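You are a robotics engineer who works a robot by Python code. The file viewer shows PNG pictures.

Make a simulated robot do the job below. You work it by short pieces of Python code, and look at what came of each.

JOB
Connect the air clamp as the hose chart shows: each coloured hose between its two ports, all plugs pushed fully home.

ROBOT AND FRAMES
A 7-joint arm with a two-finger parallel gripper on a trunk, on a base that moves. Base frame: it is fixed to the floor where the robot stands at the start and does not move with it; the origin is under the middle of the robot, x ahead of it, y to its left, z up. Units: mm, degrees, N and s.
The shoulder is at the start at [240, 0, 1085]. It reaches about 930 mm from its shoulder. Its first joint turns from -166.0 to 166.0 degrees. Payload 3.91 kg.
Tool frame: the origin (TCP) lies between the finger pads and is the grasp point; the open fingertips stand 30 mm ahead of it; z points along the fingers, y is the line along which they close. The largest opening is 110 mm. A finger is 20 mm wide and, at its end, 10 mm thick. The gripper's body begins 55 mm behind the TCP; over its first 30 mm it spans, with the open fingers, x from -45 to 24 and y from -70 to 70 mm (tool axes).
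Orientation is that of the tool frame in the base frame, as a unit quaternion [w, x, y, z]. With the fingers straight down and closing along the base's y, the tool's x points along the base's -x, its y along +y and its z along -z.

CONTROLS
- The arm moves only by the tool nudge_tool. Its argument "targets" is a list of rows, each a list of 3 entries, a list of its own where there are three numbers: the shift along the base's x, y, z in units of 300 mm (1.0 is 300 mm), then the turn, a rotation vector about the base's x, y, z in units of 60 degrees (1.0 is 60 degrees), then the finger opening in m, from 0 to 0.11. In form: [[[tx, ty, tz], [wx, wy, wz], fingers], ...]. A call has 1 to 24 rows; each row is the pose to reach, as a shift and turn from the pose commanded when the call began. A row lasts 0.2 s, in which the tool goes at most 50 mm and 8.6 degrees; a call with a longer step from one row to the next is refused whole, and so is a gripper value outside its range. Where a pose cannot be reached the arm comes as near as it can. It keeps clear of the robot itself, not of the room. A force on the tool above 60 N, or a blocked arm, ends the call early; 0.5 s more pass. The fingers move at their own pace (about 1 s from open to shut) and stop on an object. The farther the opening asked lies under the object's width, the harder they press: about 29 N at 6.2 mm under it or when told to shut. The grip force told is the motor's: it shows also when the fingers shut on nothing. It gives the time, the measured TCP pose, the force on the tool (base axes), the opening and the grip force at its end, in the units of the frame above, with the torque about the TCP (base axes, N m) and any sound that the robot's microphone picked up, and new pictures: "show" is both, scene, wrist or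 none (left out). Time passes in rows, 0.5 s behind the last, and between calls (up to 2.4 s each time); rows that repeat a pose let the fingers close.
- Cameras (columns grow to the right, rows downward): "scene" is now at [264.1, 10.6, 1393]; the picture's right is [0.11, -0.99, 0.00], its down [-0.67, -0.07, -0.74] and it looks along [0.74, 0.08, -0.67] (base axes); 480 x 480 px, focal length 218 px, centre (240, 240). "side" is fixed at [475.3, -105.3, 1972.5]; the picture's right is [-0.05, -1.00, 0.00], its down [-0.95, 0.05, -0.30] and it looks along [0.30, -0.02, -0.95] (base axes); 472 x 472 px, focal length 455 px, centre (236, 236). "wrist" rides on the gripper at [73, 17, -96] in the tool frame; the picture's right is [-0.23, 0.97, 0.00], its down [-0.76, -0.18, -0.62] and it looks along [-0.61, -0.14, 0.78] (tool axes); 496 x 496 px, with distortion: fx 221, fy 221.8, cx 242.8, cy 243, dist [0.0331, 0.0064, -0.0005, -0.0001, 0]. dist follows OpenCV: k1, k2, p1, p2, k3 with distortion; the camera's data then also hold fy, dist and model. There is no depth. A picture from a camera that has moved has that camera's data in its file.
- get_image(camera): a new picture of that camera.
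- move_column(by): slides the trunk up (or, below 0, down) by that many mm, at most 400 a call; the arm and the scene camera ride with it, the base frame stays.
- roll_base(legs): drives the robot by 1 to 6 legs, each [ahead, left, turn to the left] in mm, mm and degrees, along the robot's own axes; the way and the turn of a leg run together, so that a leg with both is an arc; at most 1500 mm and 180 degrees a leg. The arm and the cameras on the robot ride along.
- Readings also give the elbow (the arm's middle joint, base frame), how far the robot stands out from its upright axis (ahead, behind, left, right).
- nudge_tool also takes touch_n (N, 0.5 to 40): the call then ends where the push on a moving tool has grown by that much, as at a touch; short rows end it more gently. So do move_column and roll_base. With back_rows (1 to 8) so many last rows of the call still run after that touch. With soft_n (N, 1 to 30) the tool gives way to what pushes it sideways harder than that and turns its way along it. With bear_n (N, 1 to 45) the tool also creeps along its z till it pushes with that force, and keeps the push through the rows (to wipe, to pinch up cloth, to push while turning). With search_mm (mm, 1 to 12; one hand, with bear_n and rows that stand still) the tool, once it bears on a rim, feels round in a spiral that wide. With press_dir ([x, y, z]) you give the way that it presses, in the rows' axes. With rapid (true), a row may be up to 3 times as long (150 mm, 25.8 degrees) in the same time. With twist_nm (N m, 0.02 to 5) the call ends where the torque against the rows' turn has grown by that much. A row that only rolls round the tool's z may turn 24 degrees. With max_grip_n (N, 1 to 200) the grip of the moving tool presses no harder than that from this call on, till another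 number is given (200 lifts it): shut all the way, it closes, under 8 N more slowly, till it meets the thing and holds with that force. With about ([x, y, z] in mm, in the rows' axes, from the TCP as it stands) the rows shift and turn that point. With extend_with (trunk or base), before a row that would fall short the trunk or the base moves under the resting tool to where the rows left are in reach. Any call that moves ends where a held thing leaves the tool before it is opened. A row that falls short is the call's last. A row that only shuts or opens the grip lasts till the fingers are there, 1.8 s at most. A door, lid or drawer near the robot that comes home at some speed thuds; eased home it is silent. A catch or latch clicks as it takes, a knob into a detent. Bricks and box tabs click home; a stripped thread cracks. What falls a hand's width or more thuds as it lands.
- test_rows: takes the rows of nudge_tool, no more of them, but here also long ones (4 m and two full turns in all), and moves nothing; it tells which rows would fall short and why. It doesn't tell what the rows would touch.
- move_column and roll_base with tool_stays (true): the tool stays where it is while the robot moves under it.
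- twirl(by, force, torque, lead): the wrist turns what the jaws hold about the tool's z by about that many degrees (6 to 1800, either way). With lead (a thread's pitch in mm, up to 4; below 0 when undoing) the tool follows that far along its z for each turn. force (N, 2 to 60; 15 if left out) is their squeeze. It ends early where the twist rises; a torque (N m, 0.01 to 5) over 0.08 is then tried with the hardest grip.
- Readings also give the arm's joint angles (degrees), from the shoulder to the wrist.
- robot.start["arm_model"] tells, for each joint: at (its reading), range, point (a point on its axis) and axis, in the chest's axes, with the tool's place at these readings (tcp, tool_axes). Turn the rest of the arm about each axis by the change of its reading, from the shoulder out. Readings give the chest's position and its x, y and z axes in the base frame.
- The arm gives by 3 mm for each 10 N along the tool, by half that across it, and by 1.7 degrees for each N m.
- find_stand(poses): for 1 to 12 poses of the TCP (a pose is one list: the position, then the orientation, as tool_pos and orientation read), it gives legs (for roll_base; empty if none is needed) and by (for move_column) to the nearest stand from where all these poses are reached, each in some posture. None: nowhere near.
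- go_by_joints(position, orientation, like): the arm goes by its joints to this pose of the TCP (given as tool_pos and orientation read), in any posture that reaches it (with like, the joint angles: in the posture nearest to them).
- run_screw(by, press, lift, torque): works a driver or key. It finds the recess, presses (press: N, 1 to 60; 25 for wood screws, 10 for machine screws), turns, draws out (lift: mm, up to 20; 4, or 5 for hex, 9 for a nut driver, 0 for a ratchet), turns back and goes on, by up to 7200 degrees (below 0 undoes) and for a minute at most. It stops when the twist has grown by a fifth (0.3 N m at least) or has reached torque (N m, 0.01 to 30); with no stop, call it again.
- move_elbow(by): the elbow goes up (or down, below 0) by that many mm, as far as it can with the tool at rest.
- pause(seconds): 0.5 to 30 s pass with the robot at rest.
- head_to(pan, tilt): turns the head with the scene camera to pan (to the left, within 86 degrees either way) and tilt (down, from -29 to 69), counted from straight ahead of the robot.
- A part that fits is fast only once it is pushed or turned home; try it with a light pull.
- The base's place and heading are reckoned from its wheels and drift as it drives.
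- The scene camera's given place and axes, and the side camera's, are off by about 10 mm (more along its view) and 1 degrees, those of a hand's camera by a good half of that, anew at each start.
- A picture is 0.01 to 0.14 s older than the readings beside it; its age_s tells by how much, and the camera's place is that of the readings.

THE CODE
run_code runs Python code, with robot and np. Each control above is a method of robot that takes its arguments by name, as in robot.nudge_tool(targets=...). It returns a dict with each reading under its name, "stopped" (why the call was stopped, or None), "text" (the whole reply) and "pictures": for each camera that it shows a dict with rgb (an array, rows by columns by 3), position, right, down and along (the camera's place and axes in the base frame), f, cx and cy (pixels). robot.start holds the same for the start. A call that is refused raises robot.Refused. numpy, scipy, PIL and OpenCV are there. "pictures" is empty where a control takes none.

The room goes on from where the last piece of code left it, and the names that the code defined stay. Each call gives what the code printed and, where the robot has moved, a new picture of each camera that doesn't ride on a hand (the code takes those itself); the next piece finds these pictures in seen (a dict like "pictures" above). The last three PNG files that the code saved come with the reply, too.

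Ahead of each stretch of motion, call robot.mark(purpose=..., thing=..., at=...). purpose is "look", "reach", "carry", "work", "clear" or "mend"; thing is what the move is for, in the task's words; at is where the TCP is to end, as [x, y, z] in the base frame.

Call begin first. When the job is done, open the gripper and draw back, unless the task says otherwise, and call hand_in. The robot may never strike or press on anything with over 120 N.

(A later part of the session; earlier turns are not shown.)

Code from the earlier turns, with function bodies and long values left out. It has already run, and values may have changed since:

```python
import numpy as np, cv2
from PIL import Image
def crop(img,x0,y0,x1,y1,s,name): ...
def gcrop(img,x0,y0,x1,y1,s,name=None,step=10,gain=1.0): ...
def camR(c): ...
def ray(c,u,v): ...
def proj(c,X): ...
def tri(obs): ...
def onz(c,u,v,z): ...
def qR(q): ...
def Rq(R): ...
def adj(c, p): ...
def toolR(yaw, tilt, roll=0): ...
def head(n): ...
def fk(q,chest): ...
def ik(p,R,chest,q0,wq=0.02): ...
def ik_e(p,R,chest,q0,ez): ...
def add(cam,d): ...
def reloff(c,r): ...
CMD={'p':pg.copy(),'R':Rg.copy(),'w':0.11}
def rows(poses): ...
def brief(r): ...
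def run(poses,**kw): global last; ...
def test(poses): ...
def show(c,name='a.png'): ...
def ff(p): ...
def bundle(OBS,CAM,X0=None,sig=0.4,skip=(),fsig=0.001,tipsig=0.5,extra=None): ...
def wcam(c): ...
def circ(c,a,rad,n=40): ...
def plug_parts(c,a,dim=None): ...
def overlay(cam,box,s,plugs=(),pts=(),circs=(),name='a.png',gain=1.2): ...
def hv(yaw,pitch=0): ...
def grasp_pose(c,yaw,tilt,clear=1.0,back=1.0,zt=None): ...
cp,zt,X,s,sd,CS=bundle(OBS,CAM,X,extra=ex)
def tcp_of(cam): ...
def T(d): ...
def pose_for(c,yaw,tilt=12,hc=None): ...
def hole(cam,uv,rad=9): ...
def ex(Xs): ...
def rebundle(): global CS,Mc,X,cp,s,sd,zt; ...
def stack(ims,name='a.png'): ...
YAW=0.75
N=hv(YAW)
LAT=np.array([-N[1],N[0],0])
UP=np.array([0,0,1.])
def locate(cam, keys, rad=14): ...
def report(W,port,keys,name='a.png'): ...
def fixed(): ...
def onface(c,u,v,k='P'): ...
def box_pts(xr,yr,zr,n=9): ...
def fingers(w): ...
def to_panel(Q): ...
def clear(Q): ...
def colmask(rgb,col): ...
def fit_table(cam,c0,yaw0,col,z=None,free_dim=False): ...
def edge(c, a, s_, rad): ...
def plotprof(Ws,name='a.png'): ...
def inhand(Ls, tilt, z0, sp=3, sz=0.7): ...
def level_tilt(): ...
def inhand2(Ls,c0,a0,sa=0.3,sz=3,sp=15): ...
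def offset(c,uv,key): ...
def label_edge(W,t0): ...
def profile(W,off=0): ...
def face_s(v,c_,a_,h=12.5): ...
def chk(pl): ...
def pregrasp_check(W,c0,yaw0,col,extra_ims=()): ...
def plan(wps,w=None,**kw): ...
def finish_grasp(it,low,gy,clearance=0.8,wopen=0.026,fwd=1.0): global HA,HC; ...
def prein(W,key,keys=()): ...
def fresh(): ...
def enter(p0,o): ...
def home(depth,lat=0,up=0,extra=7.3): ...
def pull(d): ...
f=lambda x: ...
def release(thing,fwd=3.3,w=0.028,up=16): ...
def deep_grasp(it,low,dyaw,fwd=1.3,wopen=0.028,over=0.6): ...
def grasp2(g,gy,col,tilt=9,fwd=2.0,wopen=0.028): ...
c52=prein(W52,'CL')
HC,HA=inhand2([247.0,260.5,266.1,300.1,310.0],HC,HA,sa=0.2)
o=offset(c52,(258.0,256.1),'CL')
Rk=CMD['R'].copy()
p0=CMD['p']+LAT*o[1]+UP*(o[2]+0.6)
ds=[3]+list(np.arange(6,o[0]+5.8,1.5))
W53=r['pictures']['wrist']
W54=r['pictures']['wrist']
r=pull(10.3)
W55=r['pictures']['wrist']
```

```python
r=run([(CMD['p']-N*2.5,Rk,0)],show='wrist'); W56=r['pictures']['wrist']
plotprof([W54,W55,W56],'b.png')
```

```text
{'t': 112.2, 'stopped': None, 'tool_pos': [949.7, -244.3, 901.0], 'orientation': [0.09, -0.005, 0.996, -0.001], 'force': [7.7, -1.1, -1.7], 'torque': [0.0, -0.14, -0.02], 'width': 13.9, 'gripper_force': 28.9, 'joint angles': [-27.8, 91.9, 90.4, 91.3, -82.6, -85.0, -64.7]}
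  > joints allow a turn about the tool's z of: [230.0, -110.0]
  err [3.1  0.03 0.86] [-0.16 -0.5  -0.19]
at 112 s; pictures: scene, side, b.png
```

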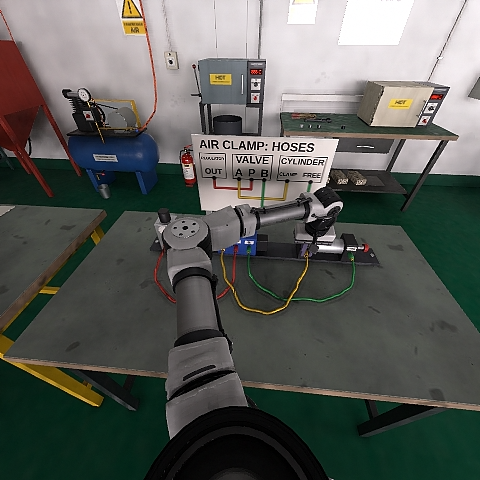

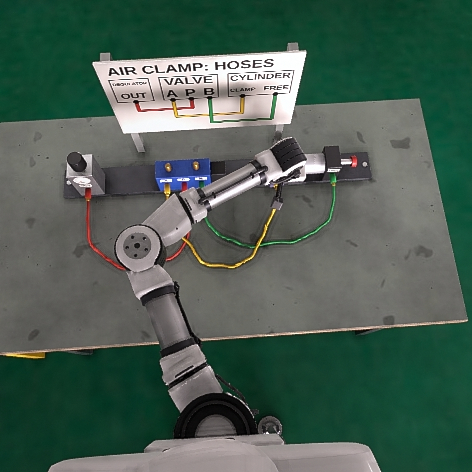

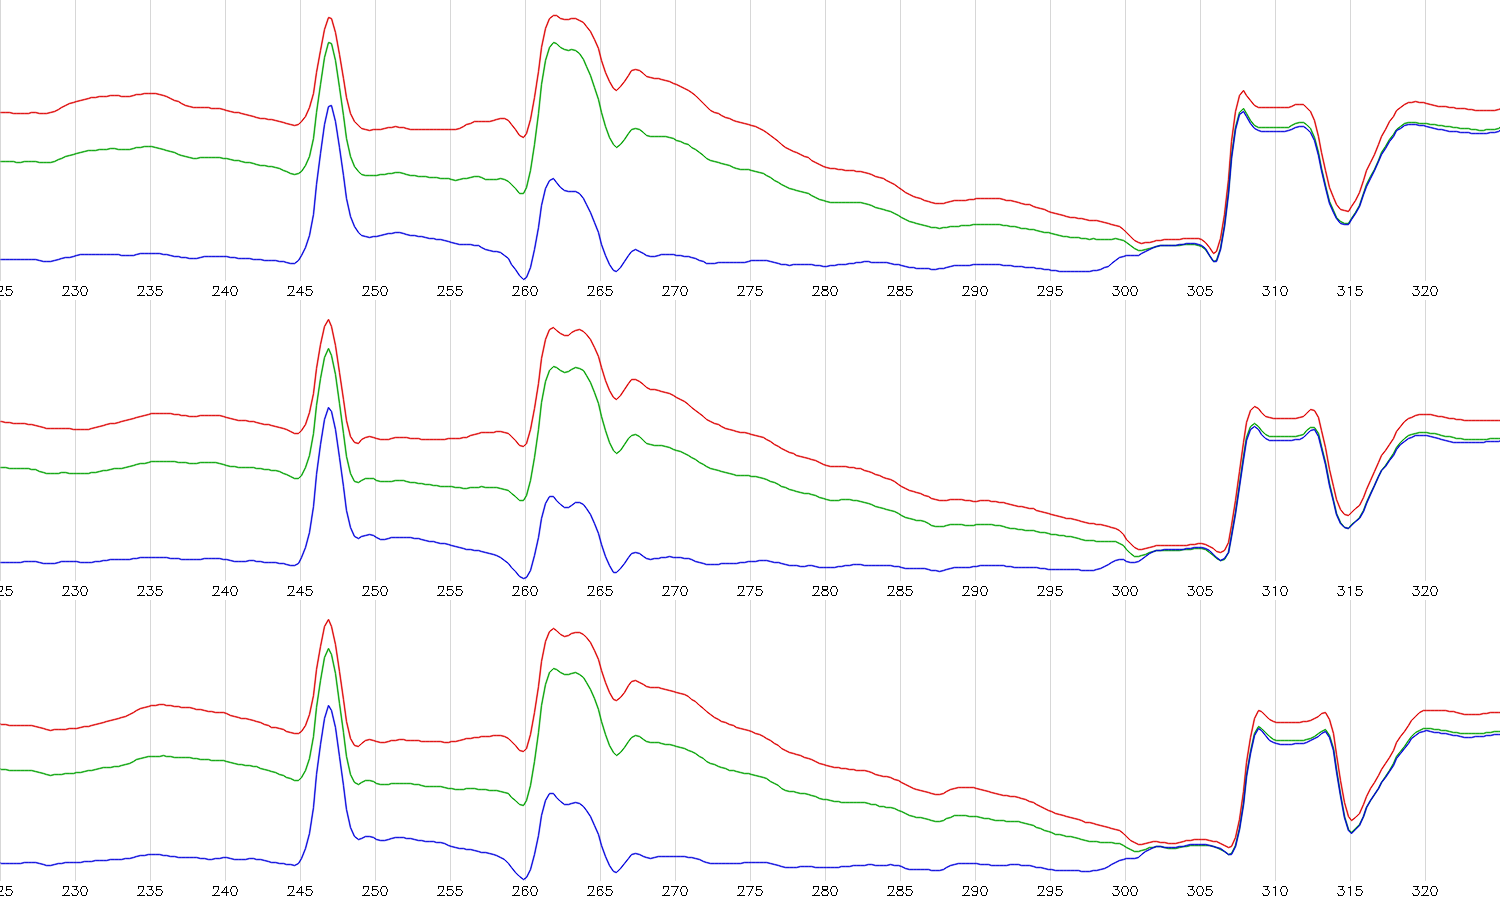

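```python
r=release('yellow hose plug at cylinder port CLAMP',fwd=4.5,up=20); W57=r['pictures']['wrist']
pe=np.array([820,-170,1040.])
pl=plan([(CMD['p']+[-18,4,36],toolR(YAW,9),0.11),(pe,toolR(0,5),0.11)],vmax=42); chk(pl); test(pl)
robot.mark(purpose='clear',thing='air clamp hoses',at=pe.tolist())
r=run(pl,show='wrist'); W58=r['pictures']['wrist']
overlay(wcam(W57),(190,150,310,280),6,[(X['CL']-N*12.75,N)],name='a.png',gain=1.3)
Image.fromarray(cv2.resize(np.ascontiguousarray(W58['rgb'][::-1,::-1]),None,fx=2.6,fy=2.6,interpolation=cv2.INTER_CUBIC)).save('b.png')
Dn=robot.get_image(camera='side')['pictures']['side']; gcrop(Dn['rgb'],50,40,390,290,4,'c.png',step=0);
```

```text
{'t': 113.7, 'stopped': None, 'tool_pos': [944.8, -245.9, 920.9], 'orientation': [0.086, -0.005, 0.996, 0.0], 'force': [0.6, -0.3, 0.2], 'torque': [0.01, 0.02, 0.02], 'width': 28.7, 'gripper_force': 0.0, 'joint angles': [-27.6, 92.9, 88.6, 91.3, -84.0, -87.0, -64.6]}
  > joints allow a turn about the tool's z of: [230.0, -120.0]
  err [-0.88 -1.56  1.05] [-0.05 -0.04 -0.18]
[ 937. -243.  940.] body {} fing {'tube': 24.3} cam {}
[ 915. -236.  972.] body {} fing {} cam {}
[ 890. -222.  999.] body {} fing {} cam {}
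[ 862. -203. 1020.] body {} fing {} cam {}
[ 833. -181. 1035.] body {} fing {} cam {}
[ 820. -170. 1040.] body {} fing {} cam {}
6 every row is in reach
{'t': 115.4, 'stopped': None, 'tool_pos': [818.0, -168.7, 1039.6], 'orientation': [0.044, -0.001, 0.999, 0.0], 'force': [-0.2, -0.7, 0.0], 'torque': [0.04, -0.02, 0.01], 'width': 110.2, 'gripper_force': 0.1, 'joint angles': [-45.4, 100.0, 73.0, 113.7, -101.4, -99.5, -70.8]}
  > joints allow a turn about the tool's z of: [240.0, -110.0]
  err [-2.   1.3 -0.4] [-0.   -0.04  0.11]
at 115 s; pictures: scene, side, a.png, b.png, c.png
```

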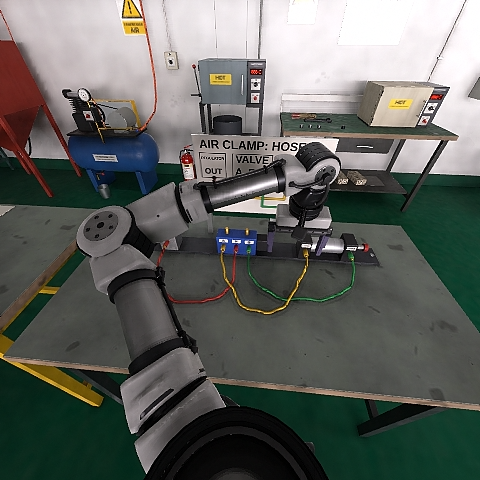

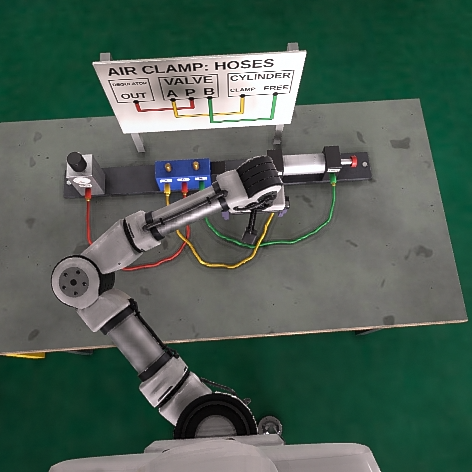

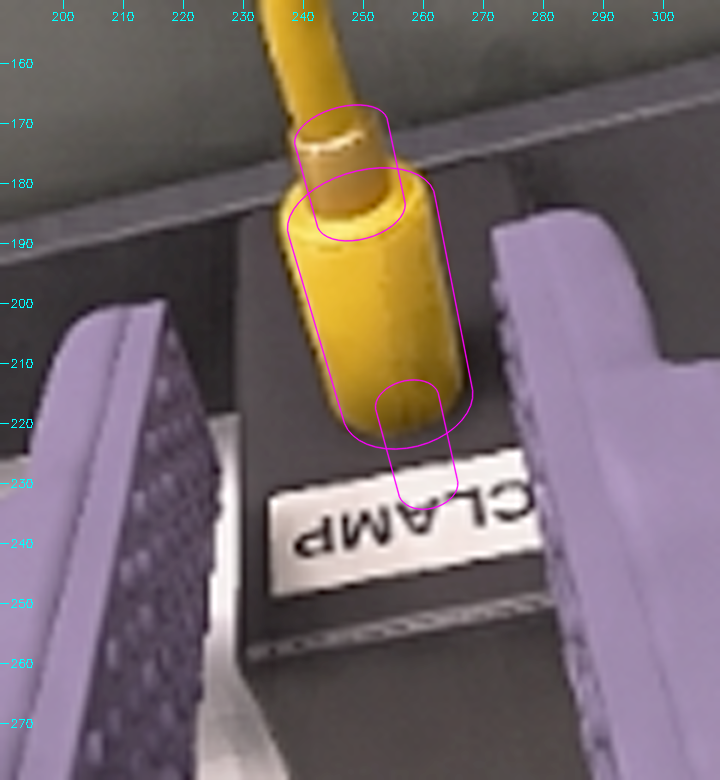

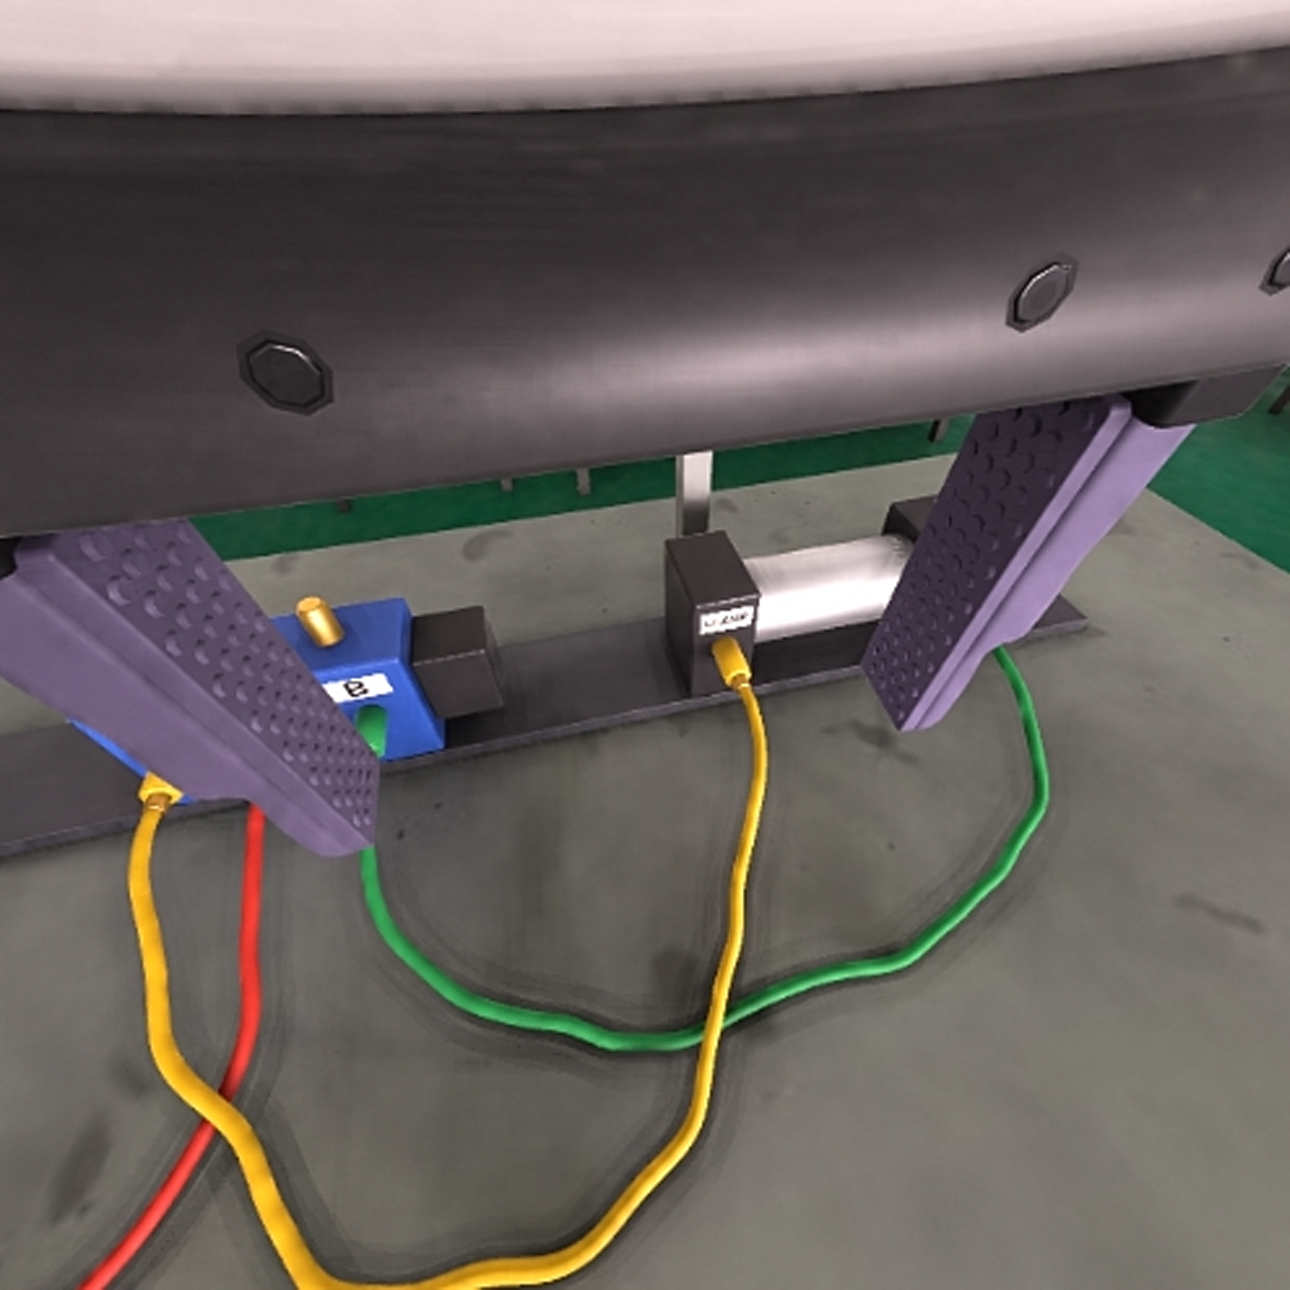

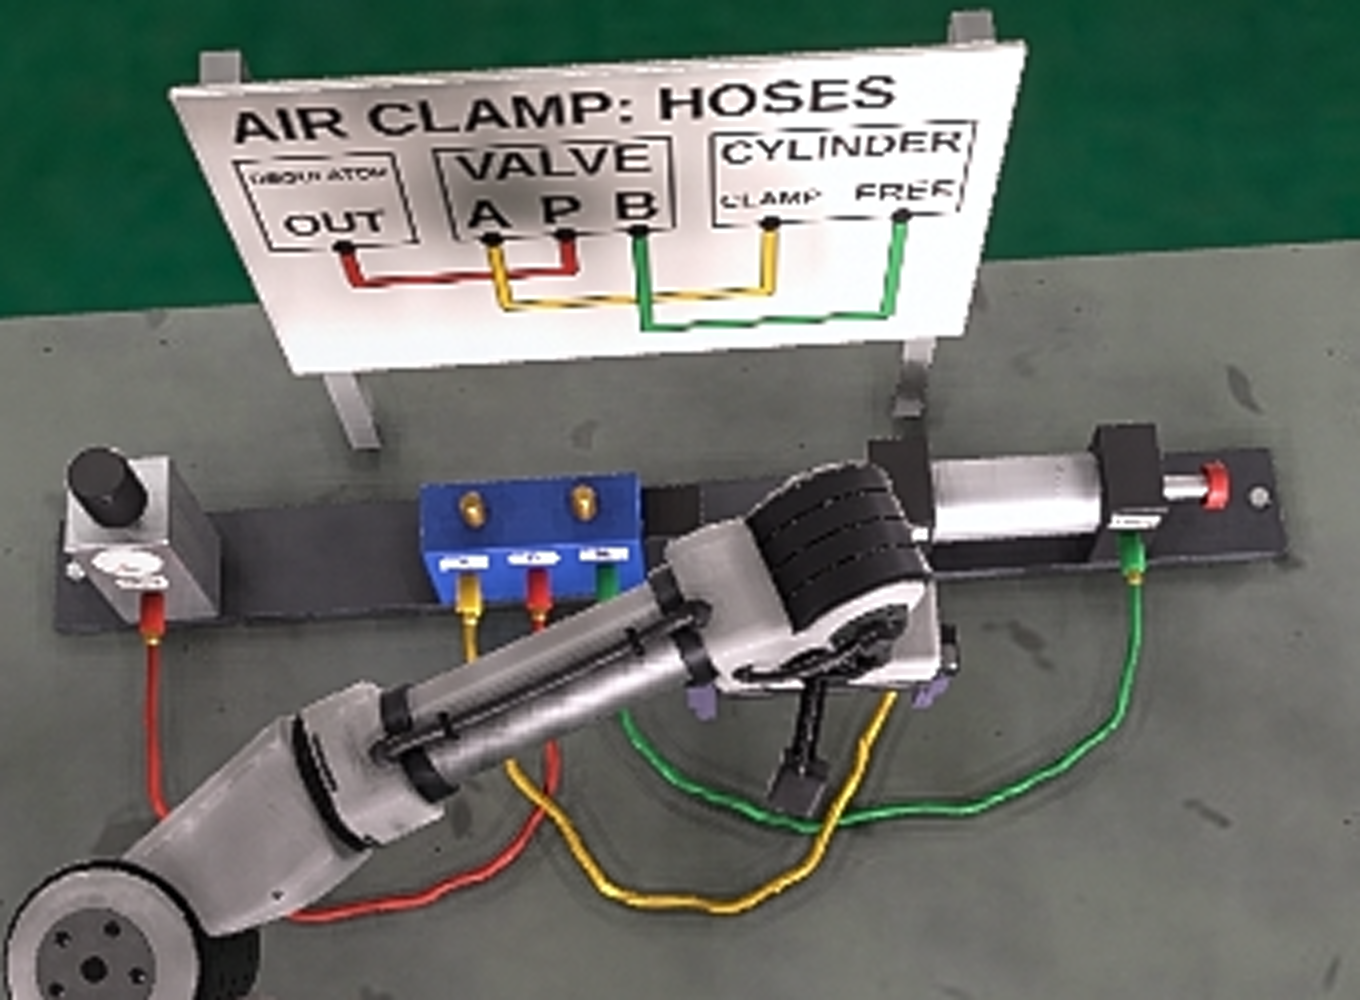

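```python
Dx=dict(CS['D0'],rgb=robot.get_image(camera='side')['pictures']['side']['rgb'])
Sx=adj(robot.get_image(camera='scene')['pictures']['scene'],cp['scene'])
pl6=[(X[k]-N*12.75,N) for k in ['OUT','A','P','B','CL','CR']]
a=overlay(Dx,(70,170,220,210),10,pl6,name=None); b=overlay(Dx,(310,160,360,200),10,pl6,name=None); c_=overlay(Sx,(210,228,365,268),10,pl6,name=None)
Wd=1560; pad=lambda i:np.pad(i,((0,4),(0,Wd-i.shape[1]),(0,0)))
Image.fromarray(np.vstack([pad(a),pad(b),pad(c_)])).save('a.png')
```

```text
at 115 s; pictures: a.png
```

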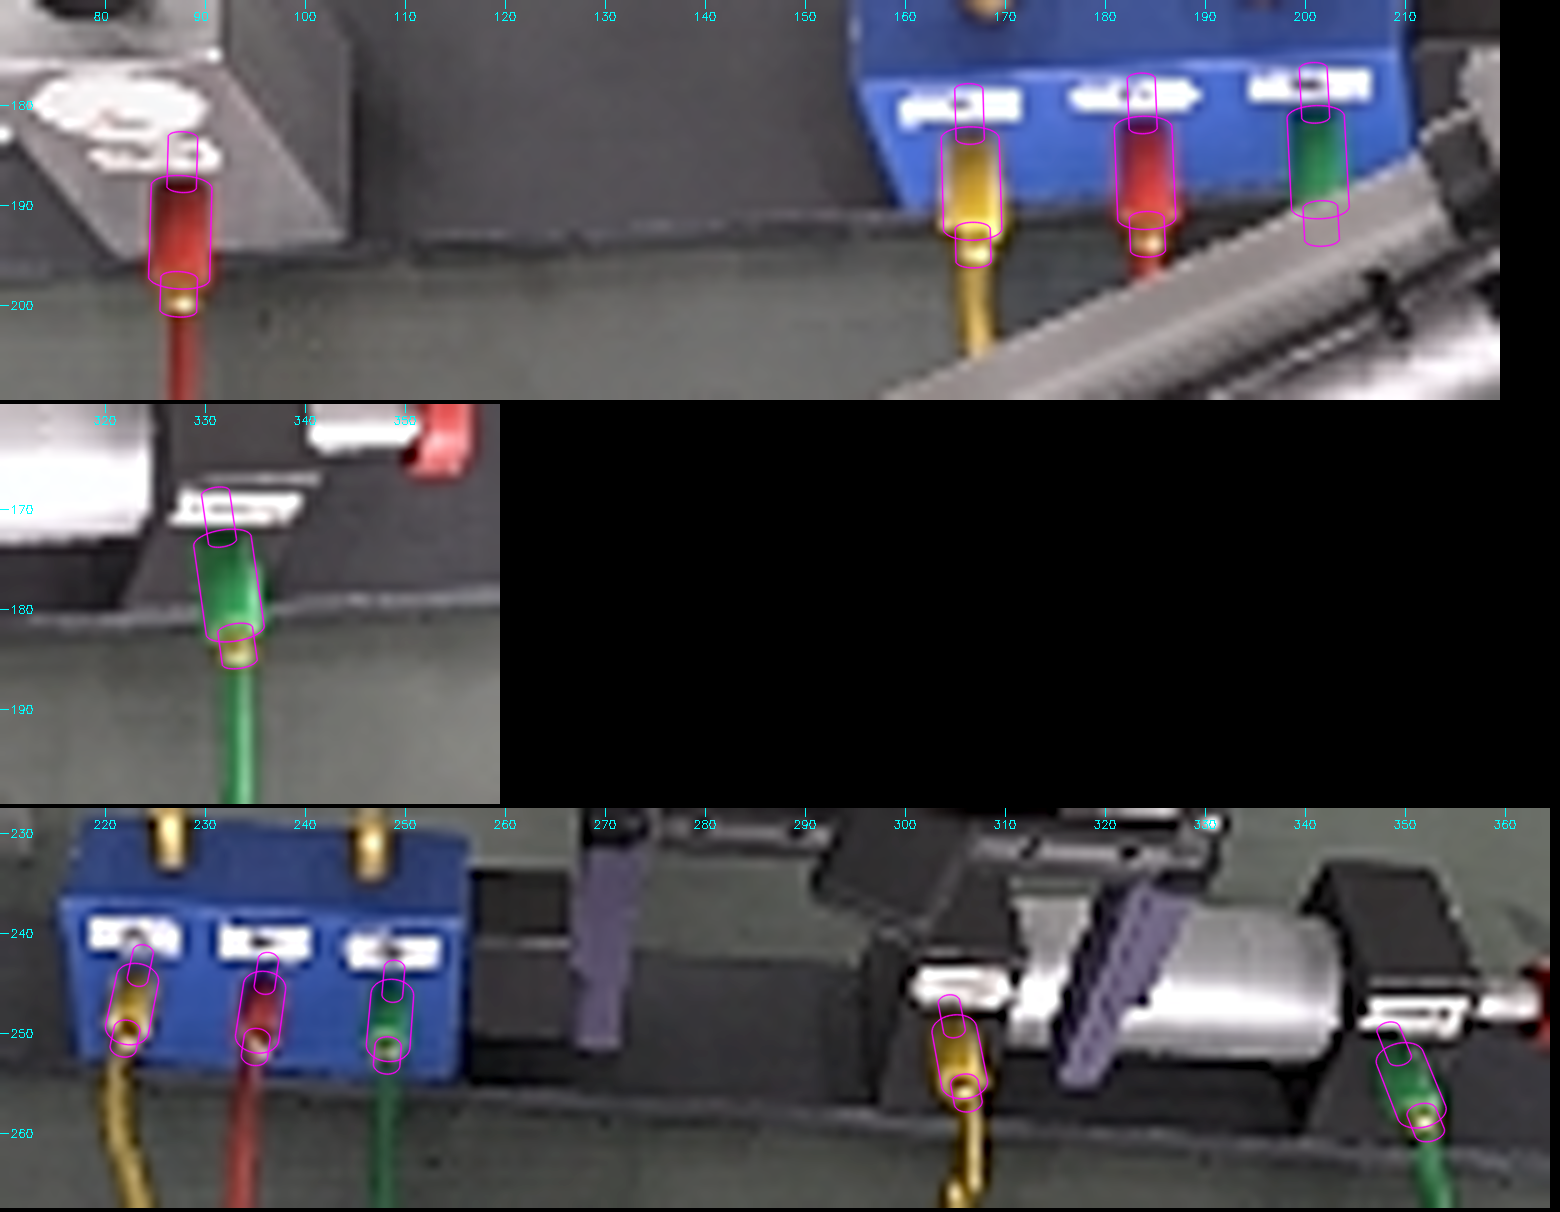

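Request:
hand_in()

```text
Handed in.
```

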